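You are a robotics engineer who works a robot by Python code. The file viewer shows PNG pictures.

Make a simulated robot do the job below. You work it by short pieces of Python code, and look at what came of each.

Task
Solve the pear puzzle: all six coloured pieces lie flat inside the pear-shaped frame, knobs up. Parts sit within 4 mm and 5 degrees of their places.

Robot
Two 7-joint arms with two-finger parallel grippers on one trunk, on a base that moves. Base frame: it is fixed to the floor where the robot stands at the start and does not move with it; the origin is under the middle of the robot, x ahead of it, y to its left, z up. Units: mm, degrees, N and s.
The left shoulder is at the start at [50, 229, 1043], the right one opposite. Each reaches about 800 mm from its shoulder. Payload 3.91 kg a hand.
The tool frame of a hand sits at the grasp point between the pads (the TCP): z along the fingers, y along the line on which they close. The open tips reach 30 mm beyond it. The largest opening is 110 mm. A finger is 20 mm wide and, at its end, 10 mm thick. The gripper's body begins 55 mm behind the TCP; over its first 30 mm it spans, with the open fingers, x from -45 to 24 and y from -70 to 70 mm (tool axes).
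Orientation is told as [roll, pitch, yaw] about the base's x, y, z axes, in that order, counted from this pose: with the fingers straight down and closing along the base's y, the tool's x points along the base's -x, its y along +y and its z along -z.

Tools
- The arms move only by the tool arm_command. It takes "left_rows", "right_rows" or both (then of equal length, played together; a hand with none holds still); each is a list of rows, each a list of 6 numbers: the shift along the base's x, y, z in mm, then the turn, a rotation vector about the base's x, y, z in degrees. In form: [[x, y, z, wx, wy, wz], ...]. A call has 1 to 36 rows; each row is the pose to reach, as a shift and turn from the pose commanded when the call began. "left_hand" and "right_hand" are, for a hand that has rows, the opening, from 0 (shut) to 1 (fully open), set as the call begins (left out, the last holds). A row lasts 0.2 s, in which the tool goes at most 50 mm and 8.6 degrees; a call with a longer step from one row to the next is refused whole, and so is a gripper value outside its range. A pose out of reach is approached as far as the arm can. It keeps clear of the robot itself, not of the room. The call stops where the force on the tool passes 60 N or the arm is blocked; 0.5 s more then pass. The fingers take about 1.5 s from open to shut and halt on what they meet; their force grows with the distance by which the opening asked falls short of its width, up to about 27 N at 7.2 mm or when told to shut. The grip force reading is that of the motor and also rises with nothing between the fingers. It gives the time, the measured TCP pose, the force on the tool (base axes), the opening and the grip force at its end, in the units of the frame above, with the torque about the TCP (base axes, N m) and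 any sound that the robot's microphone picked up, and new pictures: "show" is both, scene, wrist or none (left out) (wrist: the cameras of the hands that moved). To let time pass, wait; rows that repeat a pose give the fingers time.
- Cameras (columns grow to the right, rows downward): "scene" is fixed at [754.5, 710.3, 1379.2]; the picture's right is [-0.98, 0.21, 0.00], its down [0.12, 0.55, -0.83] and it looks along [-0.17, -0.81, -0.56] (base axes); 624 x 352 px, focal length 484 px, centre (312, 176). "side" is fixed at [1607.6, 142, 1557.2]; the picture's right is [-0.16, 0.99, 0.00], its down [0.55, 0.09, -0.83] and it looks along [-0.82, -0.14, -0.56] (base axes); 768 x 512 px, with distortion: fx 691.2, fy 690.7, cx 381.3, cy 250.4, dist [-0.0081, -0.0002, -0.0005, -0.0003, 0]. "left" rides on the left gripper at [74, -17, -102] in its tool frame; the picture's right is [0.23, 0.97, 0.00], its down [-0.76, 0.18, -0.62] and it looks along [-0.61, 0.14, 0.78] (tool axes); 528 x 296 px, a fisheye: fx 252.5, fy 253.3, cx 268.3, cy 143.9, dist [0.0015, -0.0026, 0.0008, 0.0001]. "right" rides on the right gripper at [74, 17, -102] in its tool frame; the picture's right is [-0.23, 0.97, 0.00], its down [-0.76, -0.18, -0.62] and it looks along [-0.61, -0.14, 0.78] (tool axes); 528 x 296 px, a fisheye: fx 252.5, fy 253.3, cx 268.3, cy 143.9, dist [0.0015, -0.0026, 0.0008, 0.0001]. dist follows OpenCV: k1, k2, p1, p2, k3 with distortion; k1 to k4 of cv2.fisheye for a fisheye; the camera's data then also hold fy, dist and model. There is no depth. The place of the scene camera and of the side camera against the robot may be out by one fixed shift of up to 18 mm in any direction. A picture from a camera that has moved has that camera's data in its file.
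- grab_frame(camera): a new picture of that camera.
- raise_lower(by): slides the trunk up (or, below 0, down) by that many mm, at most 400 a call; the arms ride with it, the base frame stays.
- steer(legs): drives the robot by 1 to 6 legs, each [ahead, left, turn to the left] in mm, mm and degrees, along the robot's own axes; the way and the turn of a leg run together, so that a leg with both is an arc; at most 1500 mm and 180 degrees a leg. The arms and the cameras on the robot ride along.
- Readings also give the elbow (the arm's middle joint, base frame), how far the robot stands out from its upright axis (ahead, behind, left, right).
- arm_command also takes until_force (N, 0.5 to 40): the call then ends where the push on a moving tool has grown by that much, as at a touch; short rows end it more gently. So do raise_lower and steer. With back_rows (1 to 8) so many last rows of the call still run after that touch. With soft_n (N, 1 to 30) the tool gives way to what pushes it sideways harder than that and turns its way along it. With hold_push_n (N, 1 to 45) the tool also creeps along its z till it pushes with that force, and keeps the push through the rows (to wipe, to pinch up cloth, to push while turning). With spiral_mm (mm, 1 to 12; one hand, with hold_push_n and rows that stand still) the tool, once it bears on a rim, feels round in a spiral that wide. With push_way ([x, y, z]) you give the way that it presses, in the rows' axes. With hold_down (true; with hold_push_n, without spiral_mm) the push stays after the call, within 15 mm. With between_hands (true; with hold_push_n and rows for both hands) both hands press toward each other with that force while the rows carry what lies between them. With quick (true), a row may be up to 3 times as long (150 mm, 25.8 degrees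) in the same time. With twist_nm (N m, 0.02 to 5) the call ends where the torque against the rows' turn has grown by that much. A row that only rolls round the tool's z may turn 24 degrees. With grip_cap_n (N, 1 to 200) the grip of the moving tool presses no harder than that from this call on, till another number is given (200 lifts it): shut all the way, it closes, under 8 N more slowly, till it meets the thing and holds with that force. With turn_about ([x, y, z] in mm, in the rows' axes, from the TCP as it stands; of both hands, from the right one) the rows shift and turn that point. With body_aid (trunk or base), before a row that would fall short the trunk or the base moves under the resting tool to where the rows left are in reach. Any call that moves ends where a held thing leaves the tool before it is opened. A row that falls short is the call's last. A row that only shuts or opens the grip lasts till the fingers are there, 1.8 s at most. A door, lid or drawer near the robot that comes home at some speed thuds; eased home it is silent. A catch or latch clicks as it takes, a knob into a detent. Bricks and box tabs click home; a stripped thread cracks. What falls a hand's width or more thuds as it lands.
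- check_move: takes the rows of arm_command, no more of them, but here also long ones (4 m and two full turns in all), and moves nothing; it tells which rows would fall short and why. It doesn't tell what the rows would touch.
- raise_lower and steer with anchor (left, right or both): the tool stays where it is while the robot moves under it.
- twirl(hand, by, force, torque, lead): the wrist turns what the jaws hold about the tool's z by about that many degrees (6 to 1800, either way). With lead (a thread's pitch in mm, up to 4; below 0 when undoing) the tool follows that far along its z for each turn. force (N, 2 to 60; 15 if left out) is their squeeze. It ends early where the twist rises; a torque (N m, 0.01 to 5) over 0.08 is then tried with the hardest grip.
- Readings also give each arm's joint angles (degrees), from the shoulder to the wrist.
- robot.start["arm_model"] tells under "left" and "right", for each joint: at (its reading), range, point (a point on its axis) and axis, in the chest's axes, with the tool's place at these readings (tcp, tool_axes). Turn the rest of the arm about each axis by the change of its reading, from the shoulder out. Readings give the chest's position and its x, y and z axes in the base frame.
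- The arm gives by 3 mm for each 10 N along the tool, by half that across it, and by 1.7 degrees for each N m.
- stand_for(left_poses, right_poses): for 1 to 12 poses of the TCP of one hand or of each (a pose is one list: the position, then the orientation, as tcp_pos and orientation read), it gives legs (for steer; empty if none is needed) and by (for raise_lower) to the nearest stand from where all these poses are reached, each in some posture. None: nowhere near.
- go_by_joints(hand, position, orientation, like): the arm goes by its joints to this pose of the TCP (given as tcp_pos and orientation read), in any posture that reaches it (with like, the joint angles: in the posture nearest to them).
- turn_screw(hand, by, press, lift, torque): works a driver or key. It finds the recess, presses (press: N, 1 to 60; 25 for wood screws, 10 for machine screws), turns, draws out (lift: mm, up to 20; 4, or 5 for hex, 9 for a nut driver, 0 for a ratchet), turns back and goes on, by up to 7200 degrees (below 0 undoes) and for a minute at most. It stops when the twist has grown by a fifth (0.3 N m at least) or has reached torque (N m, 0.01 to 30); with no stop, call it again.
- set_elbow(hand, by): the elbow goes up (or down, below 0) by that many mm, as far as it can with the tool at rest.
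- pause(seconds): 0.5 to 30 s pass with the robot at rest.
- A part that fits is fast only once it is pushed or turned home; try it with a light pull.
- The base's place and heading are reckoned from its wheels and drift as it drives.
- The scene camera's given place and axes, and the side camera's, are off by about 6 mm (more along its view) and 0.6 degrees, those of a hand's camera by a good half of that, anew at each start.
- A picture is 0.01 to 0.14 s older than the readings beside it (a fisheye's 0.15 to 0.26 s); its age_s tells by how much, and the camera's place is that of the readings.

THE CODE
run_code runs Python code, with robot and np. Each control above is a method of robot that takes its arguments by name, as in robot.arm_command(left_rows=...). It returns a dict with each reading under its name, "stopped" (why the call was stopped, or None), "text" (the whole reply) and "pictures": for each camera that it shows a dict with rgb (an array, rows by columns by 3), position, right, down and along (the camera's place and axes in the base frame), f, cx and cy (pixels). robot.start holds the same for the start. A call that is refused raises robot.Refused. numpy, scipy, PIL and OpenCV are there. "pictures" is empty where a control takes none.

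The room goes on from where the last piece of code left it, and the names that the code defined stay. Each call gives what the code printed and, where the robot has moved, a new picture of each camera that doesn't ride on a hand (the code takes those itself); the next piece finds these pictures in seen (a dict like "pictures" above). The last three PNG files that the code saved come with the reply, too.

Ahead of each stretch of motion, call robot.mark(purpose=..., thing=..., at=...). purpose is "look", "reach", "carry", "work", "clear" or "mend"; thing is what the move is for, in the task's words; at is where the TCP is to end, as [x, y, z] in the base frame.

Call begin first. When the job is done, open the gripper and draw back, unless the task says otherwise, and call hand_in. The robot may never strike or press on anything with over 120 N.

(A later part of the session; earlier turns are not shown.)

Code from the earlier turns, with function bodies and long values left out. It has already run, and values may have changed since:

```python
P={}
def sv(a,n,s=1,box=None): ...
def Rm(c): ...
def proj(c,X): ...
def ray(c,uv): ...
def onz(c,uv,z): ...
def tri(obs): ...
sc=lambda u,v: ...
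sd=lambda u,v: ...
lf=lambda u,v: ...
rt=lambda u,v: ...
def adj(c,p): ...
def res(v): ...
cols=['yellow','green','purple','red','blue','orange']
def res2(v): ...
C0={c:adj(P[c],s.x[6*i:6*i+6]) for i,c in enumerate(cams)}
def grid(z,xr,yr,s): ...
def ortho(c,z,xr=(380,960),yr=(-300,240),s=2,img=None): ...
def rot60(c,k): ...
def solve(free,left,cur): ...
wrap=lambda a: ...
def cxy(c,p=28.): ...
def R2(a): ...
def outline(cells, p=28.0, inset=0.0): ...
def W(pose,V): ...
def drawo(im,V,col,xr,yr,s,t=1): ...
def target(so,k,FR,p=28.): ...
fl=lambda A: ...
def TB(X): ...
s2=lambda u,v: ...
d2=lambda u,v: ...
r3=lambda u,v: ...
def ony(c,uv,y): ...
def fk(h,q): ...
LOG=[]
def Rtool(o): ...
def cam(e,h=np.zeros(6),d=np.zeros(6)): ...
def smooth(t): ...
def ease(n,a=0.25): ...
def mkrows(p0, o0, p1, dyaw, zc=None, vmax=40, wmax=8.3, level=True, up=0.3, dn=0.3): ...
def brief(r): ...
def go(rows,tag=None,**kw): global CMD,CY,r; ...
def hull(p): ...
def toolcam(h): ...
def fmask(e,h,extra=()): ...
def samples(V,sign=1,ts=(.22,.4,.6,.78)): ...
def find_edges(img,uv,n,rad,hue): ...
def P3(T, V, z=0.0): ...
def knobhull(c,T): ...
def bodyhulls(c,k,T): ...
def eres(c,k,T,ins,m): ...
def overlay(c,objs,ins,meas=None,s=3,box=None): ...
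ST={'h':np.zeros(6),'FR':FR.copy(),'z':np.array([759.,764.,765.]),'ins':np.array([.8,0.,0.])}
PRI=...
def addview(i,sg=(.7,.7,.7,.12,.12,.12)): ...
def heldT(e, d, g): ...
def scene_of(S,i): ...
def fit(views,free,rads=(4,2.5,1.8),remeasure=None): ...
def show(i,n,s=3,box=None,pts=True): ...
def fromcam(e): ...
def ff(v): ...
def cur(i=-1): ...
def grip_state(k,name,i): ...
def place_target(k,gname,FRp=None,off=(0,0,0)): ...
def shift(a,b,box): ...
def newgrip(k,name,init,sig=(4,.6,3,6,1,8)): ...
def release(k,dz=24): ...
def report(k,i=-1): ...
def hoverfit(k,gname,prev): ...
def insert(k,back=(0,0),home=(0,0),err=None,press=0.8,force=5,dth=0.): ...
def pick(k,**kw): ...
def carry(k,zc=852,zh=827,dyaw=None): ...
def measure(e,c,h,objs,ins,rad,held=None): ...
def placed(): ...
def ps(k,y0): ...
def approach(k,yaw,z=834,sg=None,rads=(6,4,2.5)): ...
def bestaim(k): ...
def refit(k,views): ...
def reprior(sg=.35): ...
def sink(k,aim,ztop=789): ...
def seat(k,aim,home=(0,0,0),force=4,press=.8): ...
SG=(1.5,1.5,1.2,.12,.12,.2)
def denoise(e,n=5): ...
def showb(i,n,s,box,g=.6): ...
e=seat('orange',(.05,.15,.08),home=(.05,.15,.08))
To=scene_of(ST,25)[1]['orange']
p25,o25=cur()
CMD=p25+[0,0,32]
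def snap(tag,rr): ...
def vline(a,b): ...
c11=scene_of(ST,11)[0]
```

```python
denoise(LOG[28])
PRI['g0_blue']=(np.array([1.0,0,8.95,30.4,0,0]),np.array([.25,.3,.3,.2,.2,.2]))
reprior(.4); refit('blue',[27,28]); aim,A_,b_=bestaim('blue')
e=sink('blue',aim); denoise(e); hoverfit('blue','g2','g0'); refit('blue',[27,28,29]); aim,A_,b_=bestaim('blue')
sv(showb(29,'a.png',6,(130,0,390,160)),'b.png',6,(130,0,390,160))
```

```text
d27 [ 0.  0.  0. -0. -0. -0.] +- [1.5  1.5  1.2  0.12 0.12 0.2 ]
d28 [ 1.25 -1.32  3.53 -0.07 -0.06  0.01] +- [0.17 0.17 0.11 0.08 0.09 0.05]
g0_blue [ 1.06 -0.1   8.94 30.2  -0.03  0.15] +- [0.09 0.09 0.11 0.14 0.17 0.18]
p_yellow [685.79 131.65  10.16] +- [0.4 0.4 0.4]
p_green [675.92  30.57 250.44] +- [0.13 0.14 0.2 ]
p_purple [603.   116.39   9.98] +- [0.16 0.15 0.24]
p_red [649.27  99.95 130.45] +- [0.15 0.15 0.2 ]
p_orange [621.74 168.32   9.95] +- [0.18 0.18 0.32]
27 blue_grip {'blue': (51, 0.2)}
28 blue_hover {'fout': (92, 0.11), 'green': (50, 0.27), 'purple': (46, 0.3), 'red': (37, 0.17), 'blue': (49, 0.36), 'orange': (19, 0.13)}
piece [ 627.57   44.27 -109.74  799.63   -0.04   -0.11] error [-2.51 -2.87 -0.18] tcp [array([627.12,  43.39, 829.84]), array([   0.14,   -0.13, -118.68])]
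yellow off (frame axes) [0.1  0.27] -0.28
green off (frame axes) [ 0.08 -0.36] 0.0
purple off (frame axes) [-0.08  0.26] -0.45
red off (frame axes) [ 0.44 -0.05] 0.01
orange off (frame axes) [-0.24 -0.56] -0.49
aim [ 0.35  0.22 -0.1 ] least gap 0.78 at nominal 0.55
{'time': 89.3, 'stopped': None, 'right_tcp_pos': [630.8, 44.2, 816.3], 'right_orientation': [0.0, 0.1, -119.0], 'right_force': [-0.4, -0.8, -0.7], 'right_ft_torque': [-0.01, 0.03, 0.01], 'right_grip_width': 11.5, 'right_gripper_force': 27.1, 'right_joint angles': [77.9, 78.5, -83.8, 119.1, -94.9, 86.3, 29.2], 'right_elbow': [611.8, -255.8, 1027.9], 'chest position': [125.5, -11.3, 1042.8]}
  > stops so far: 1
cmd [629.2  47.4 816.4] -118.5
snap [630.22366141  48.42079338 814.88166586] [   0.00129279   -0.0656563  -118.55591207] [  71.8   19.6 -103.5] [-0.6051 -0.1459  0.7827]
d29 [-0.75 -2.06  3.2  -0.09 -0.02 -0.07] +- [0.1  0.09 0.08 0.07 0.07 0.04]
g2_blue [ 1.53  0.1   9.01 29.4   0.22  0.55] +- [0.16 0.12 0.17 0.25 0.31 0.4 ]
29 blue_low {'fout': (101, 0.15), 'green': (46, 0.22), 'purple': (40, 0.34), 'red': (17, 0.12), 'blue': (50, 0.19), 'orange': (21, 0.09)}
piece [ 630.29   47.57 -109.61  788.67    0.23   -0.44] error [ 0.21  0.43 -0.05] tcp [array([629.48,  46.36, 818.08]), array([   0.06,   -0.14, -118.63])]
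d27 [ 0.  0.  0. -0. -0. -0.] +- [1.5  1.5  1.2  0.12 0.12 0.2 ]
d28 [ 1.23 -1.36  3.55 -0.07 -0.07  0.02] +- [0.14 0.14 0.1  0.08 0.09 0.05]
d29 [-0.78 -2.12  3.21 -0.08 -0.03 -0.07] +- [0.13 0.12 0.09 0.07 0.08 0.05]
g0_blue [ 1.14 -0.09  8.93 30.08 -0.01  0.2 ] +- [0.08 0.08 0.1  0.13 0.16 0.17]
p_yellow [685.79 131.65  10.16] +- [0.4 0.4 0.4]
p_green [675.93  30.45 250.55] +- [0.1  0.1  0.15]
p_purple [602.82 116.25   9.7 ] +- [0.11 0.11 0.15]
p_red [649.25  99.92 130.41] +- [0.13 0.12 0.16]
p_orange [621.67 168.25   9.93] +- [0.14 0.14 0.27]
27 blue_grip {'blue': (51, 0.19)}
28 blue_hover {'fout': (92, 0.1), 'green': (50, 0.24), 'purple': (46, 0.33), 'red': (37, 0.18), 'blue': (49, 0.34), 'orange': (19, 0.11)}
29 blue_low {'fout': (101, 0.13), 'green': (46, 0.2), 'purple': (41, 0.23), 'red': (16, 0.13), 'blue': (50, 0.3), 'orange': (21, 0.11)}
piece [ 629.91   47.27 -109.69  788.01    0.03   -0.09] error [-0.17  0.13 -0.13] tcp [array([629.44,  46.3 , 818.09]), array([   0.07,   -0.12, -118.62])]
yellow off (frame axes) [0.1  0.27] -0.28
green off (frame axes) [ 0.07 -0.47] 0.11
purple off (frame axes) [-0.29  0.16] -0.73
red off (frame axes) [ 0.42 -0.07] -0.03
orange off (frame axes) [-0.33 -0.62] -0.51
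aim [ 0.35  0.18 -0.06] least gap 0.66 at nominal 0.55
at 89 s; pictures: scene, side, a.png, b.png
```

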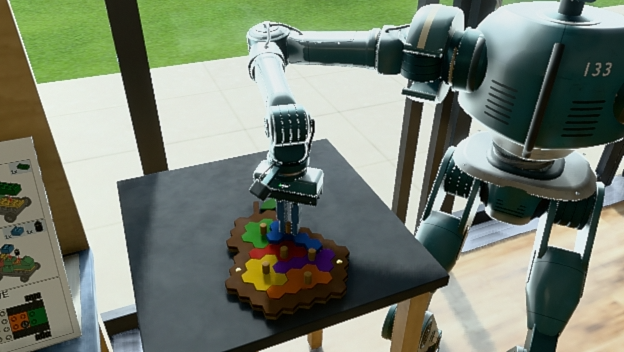

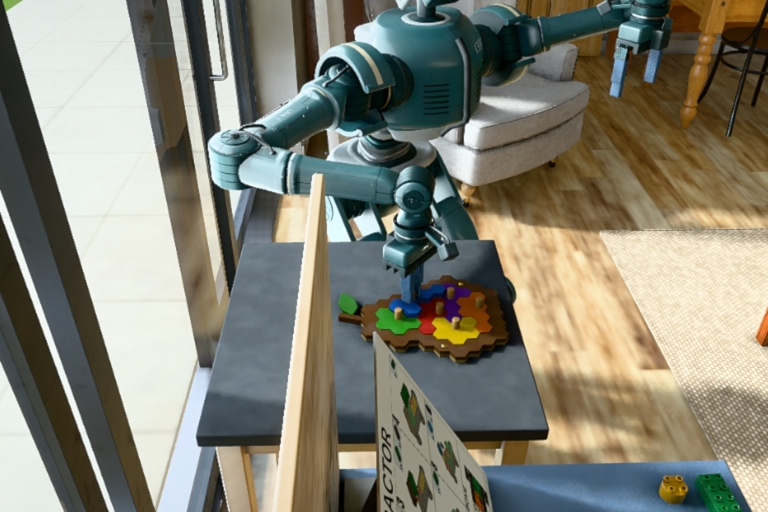

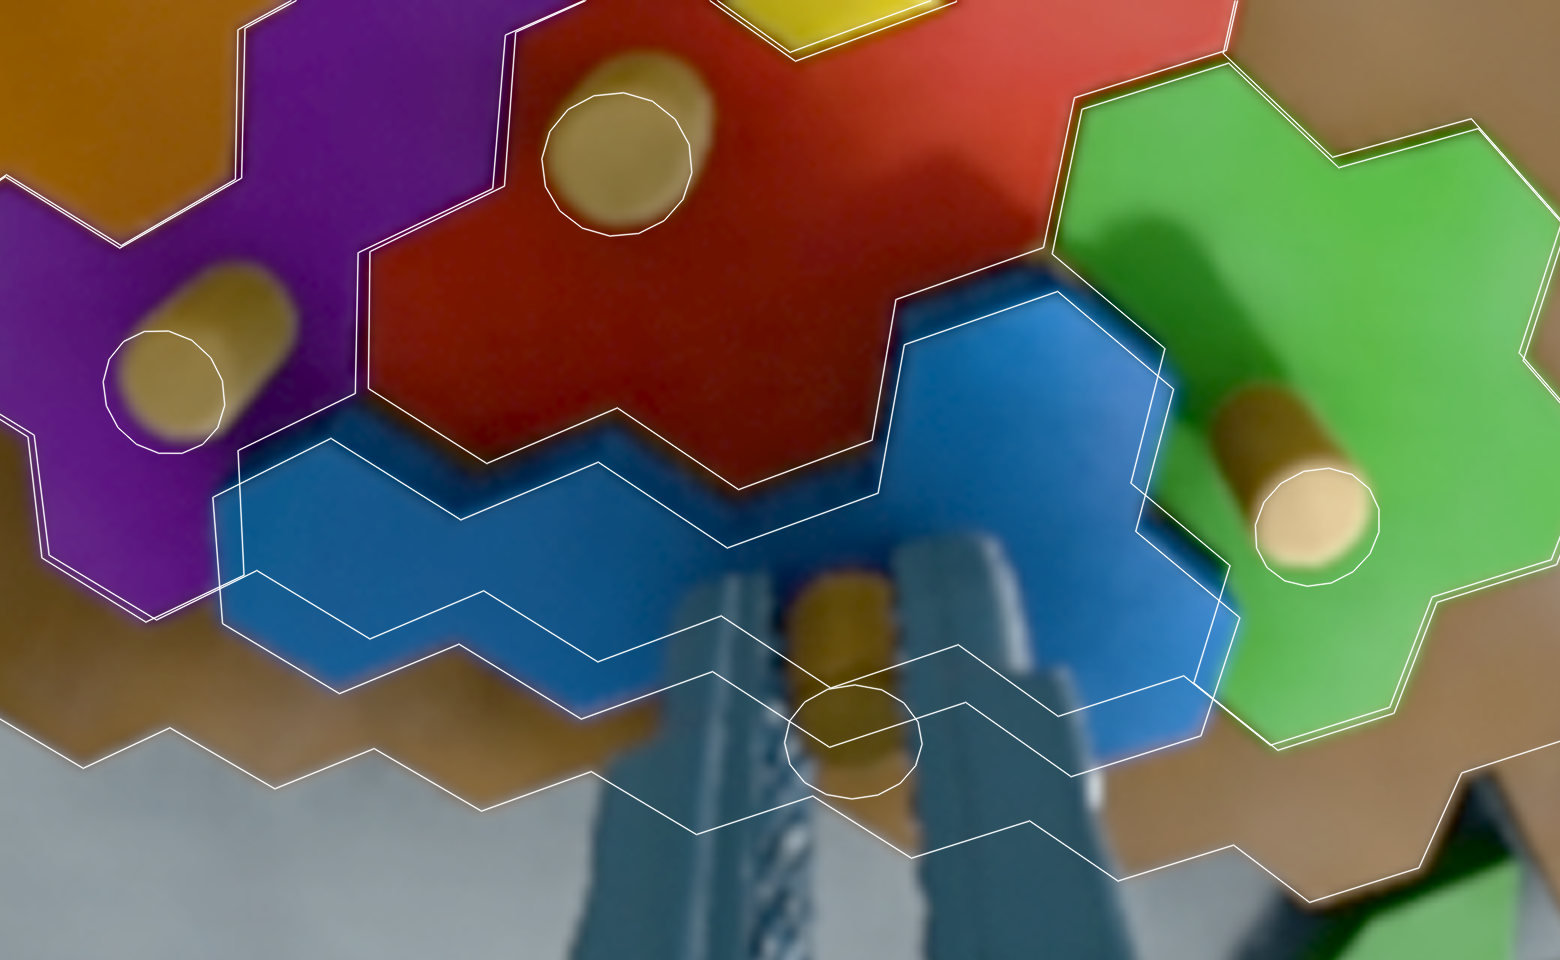

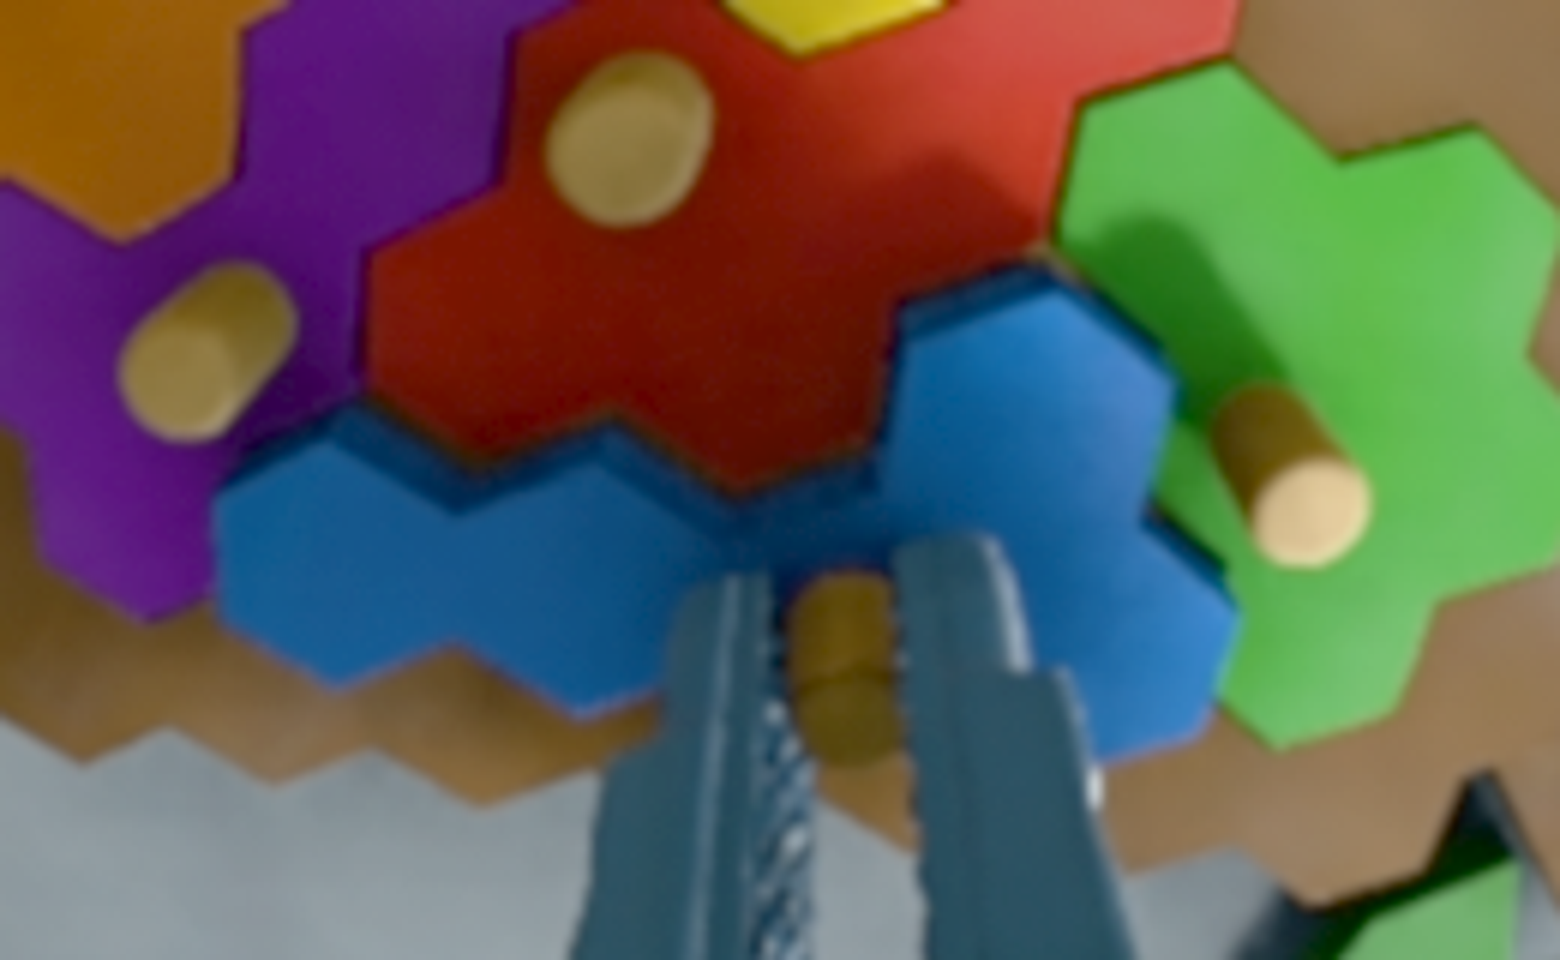

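```python
e=seat('blue',(.3,.35,-.08),home=(.3,.35,-.08)); denoise(e)
hoverfit('blue','g3','g0'); sv(showb(30,'a.png',6,(130,0,390,160)),'b.png',6,(130,0,390,160))
```

```text
{'time': 91.2, 'stopped': "stopped in row 6 (right hand): the force on the tool changed by as much as was asked; the commanded pose now lies on the row's line, as far along as the tool got", 'right_tcp_pos': [632.5, 45.3, 806.5], 'right_orientation': [0.0, 0.1, -119.0], 'right_force': [0.3, -0.2, 0.6], 'right_ft_torque': [0.03, -0.01, 0.02], 'right_grip_width': 11.5, 'right_gripper_force': 27.0, 'right_joint angles': [76.6, 78.2, -84.3, 118.6, -96.0, 84.9, 29.1], 'right_elbow': [612.6, -254.3, 1027.3], 'chest position': [125.5, -11.4, 1042.7]}
  > stops so far: 1
  > stopped in row 6 (right hand): the force on the tool changed by as much as was asked; the commanded pose now lies on the row's line, as far along as the tool got
cmd [632.5  45.3 806.5] -119.0
snap [629.54600725  47.80888427 806.47668738] [   0.00655286   -0.06304373 -118.54842128] [  71.8   19.6 -103.5] [-0.6051 -0.1459  0.7826]
d30 [ 0.74 -0.9  -0.59  0.05 -0.06 -0.08] +- [0.08 0.09 0.07 0.07 0.07 0.04]
g3_blue [ 1.44  0.16  9.29 29.75 -0.06  0.18] +- [0.16 0.11 0.17 0.25 0.29 0.4 ]
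30 blue_in {'fout': (104, 0.16), 'yellow': (6, 1.23), 'green': (47, 0.22), 'purple': (47, 0.34), 'red': (19, 0.56), 'blue': (55, 0.15), 'orange': (23, 0.17)}
piece [ 631.13   48.1  -109.33  776.14    0.18   -0.06] error [1.05 0.95 0.23] tcp [array([630.28,  46.91, 805.89]), array([   0.03,    0.01, -118.63])]
at 91 s; pictures: scene, side, a.png, b.png
```

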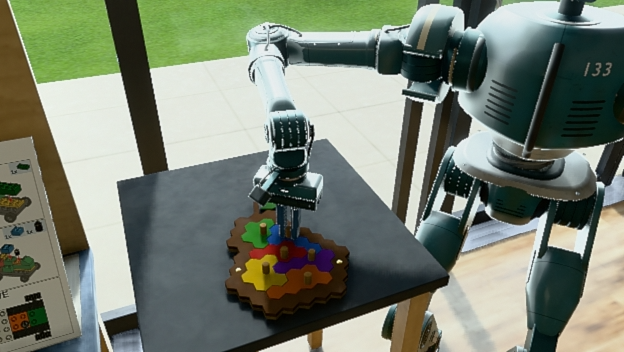

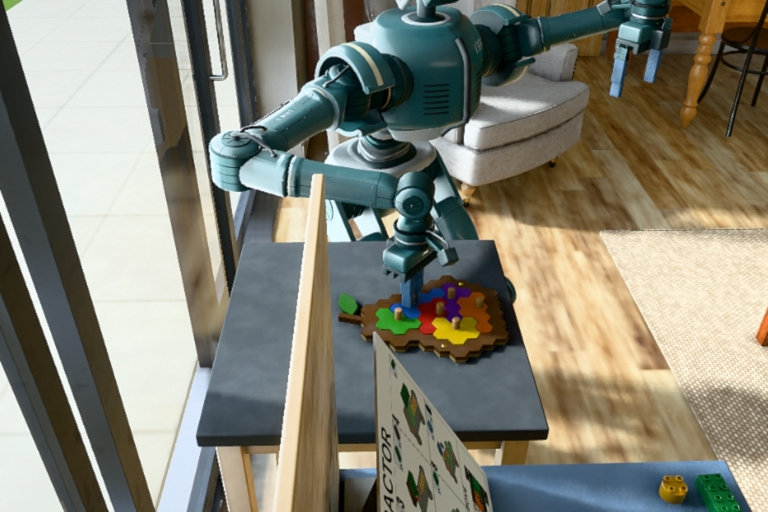

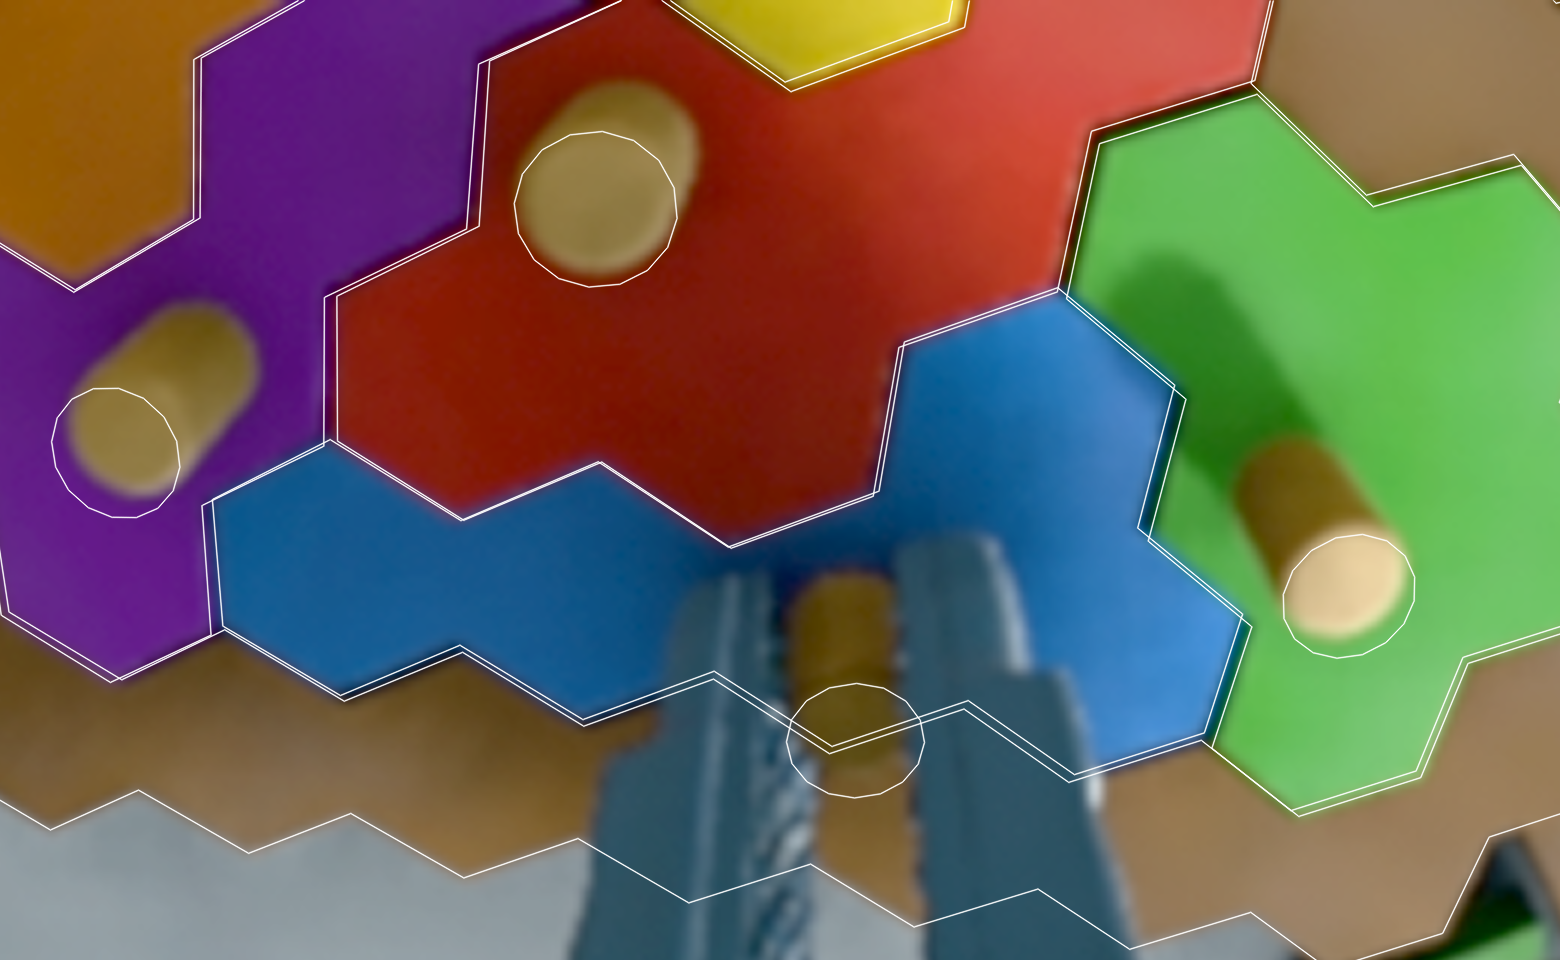

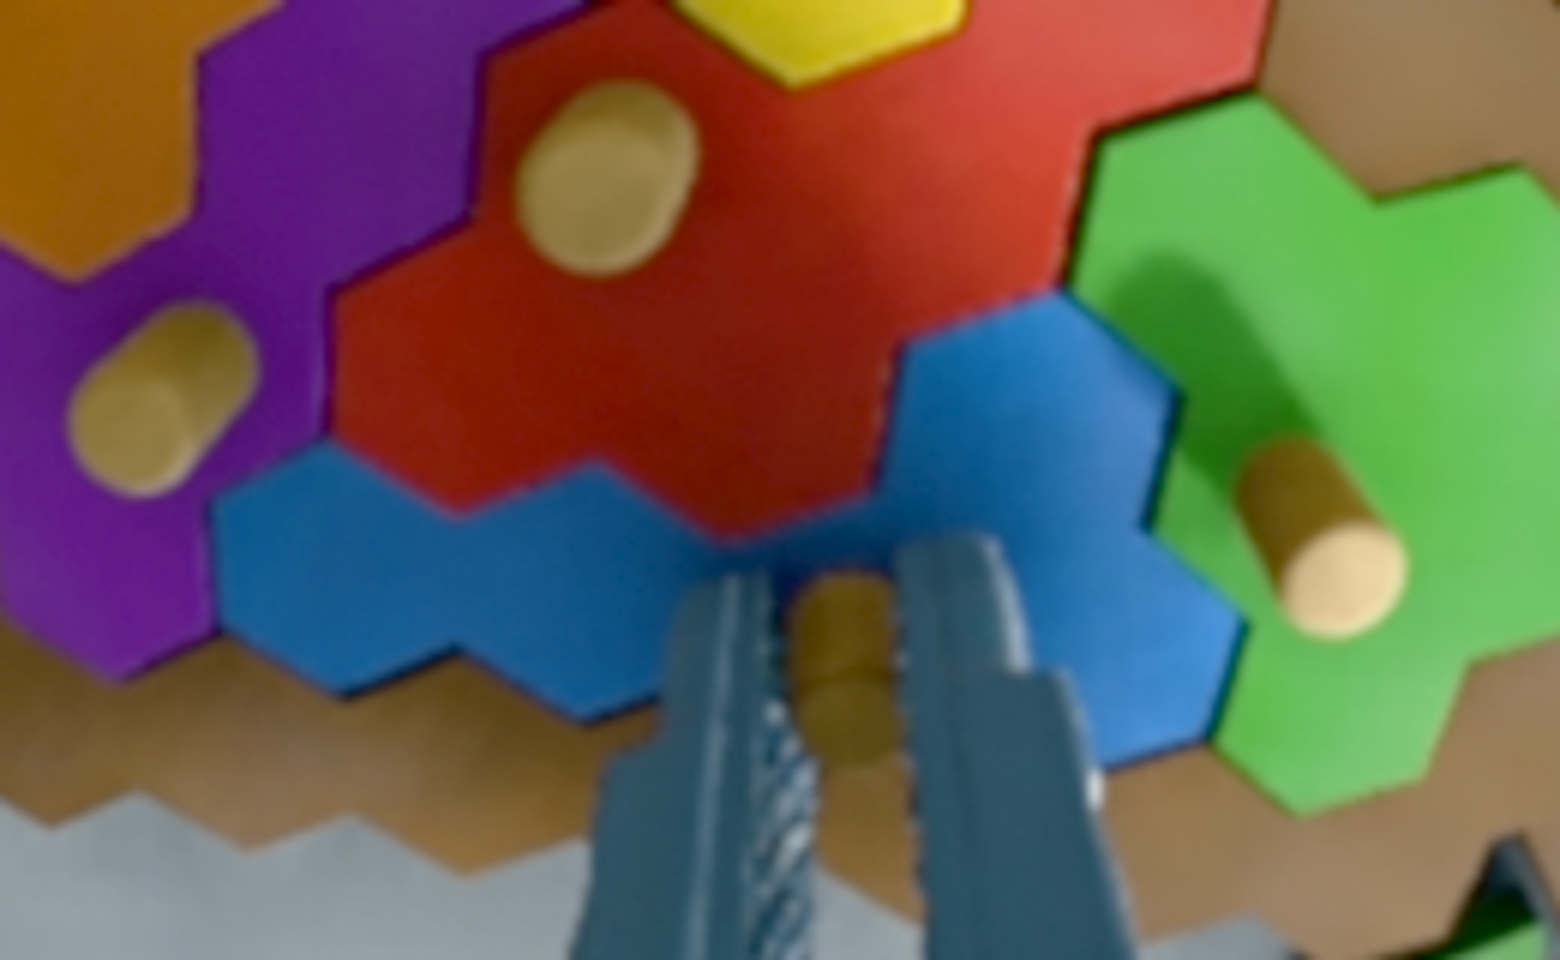

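```python
Tb=scene_of(ST,30)[1]['blue']
rows=[[0,0,float(100*s),0,0,0] for s in ease(6,.4)]
print(robot.check_move(right_rows=[[0,0,132,0,0,0]])['text'])
release('blue',32); ST['p_blue']=Tb[:3].copy()
robot.mark(purpose="clear",thing="pear puzzle",at=[float(CMD[0]),float(CMD[1]),float(CMD[2]+100)])
e=go(rows,'final',right_hand=1.0); denoise(e); i=len(LOG)-1; addview(i,SG); reprior(2.)
fit([i],['d%d'%i],rads=(5,3)); fit([i],['d%d'%i]+['p_'+k for k in cols],rads=(2.5,2)); placed()
show(i,'a.png',3,None,False)
S1=robot.grab_frame(camera='scene')['pictures']['scene']['rgb']; S2=robot.grab_frame(camera='side')['pictures']['side']['rgb']
sv(S1,'b.png',8,(210,185,370,335)); sv(S2,'c.png',7,(325,260,530,375))
print('frame shift px',shift(P['side']['rgb'],S2,(335,290,362,325)))
```

```text
every row is in reach
{'time': 93.1, 'stopped': None, 'right_tcp_pos': [630.6, 44.6, 838.2], 'right_orientation': [-0.1, 0.1, -119.0], 'right_force': [-1.1, -0.2, -0.5], 'right_ft_torque': [-0.02, 0.0, 0.02], 'right_grip_width': 30.6, 'right_gripper_force': 0.0, 'right_joint angles': [79.4, 78.7, -81.3, 119.5, -92.7, 89.5, 29.2], 'right_elbow': [613.6, -257.8, 1031.3], 'chest position': [125.5, -11.4, 1042.8]}
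  > stops so far: 1
cmd [632.5  45.3 838.5] -119.0
{'time': 94.6, 'stopped': None, 'right_tcp_pos': [630.8, 45.9, 938.2], 'right_orientation': [0.1, 0.2, -118.8], 'right_force': [-0.7, 0.2, 0.2], 'right_ft_torque': [-0.01, 0.01, 0.01], 'right_grip_width': 110.2, 'right_gripper_force': 0.1, 'right_joint angles': [88.9, 76.3, -72.0, 117.1, -82.5, 105.1, 30.0], 'right_elbow': [618.0, -243.2, 1049.3], 'chest position': [125.5, -11.3, 1042.7]}
  > stops so far: 1
cmd [632.5  45.3 938.5] -119.0
snap [628.79756628  49.56702236 938.62002209] [   0.10747963    0.11081908 -118.29602138] [  71.8   19.6 -103.5] [-0.6051 -0.1458  0.7827]
d31 [ 1.41 -2.17 -4.56  0.06 -0.03 -0.06] +- [0.32 0.32 0.2  0.1  0.1  0.05]
31 final {'fout': (111, 0.14), 'green': (34, 0.19), 'purple': (40, 0.25), 'red': (32, 0.28), 'blue': (38, 0.16), 'orange': (16, 0.06)}
d31 [ 1.7  -1.61 -4.11 -0.01 -0.   -0.07] +- [0.37 0.38 0.24 0.11 0.11 0.07]
p_yellow [685.79 131.65  10.16] +- [2. 2. 2.]
p_green [676.41  30.63 250.78] +- [0.2  0.22 0.39]
p_purple [603.36 116.64   9.61] +- [0.22 0.21 0.36]
p_red [649.26 100.52 130.31] +- [0.23 0.21 0.42]
p_blue [ 631.04   48.39 -109.59] +- [0.18 0.19 0.22]
p_orange [621.75 168.73  10.01] +- [0.31 0.34 0.63]
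31 final {'fout': (111, 0.12), 'green': (34, 0.08), 'purple': (40, 0.15), 'red': (32, 0.15), 'blue': (39, 0.05), 'orange': (16, 0.05)}
yellow off (frame axes) [0.1  0.27] -0.28
green off (frame axes) [ 0.57 -0.38] 0.35
purple off (frame axes) [0.32 0.44] -0.83
red off (frame axes) [0.53 0.52] -0.13
blue off (frame axes) [1.17 1.05] -0.03
orange off (frame axes) [-0.16 -0.16] -0.43
frame shift px [0.05 0.03]
at 95 s; pictures: scene, side, a.png, b.png, c.png
```

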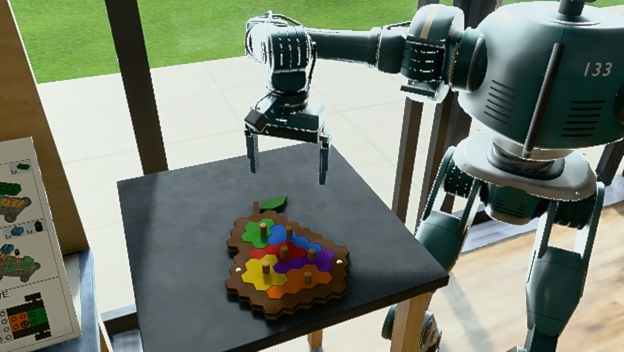

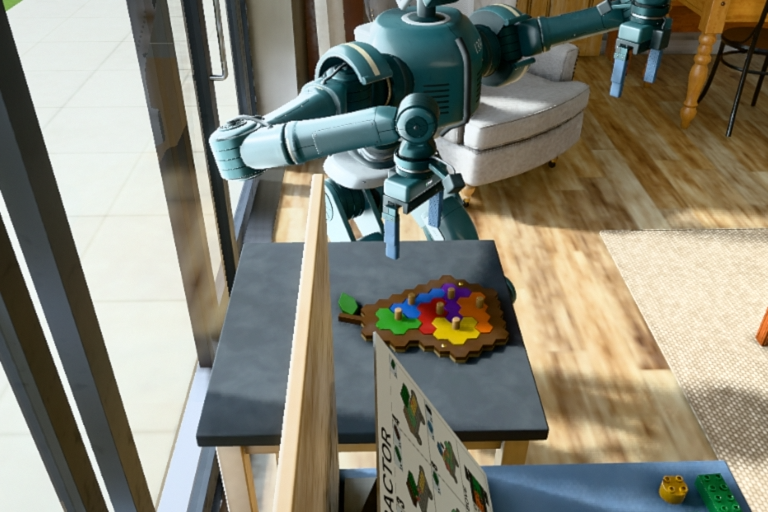

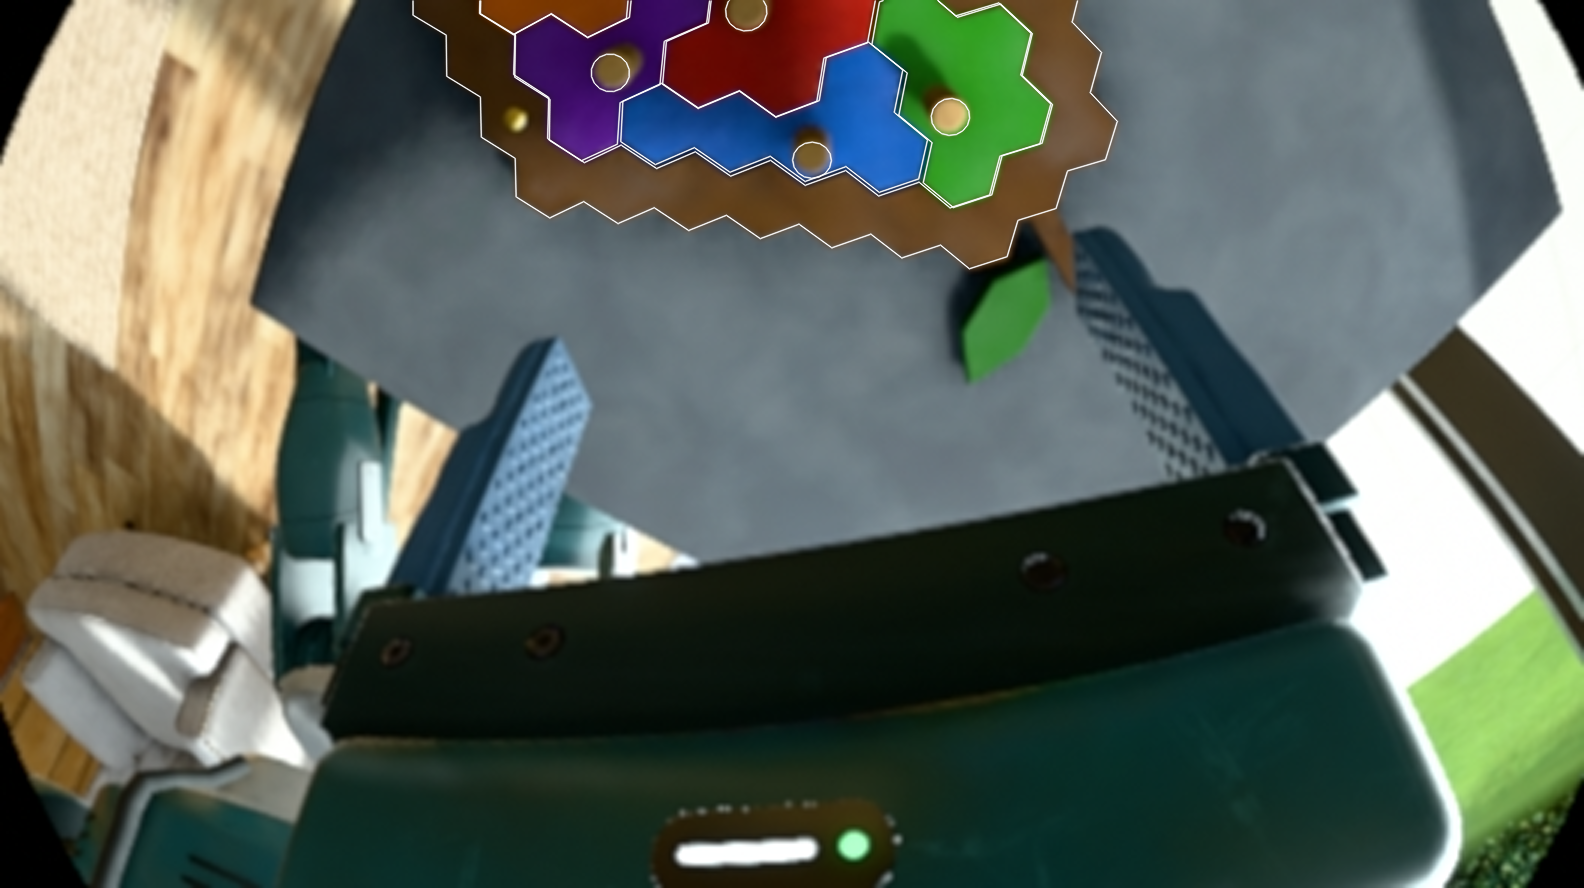

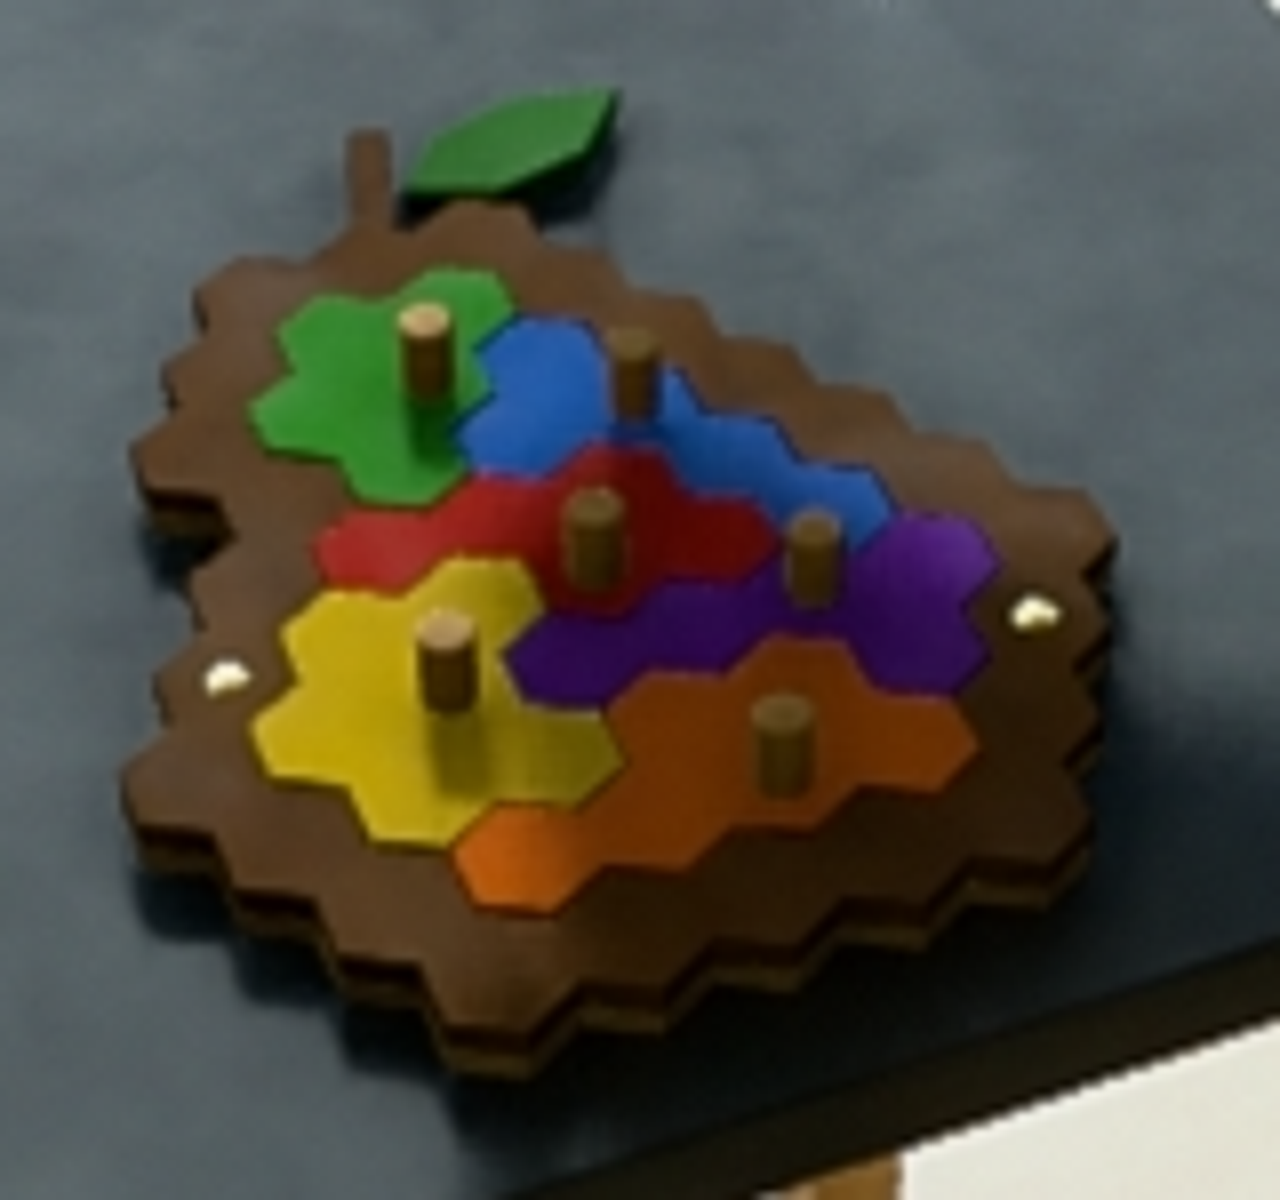

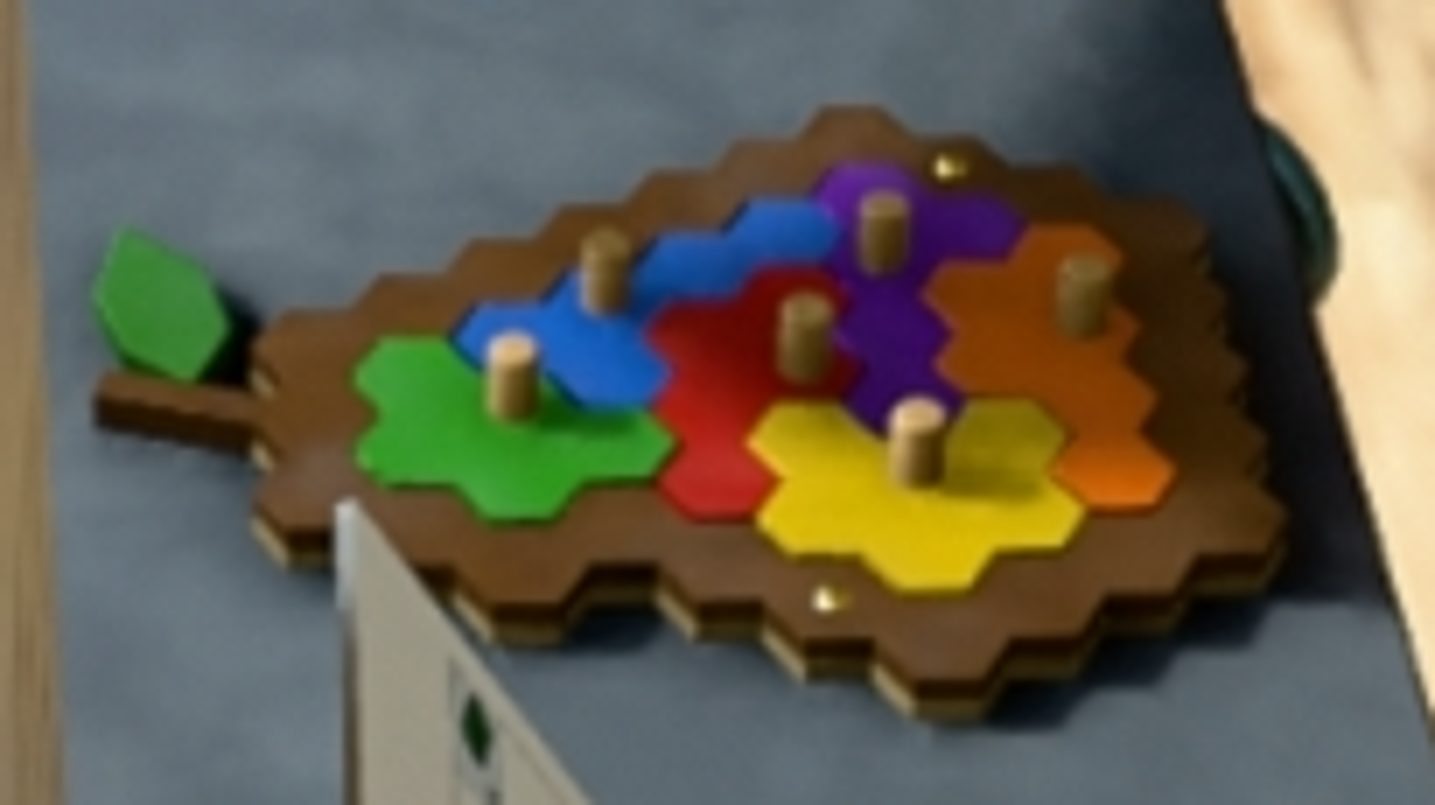

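Request:
hand_in()

```text
Handed in.
```

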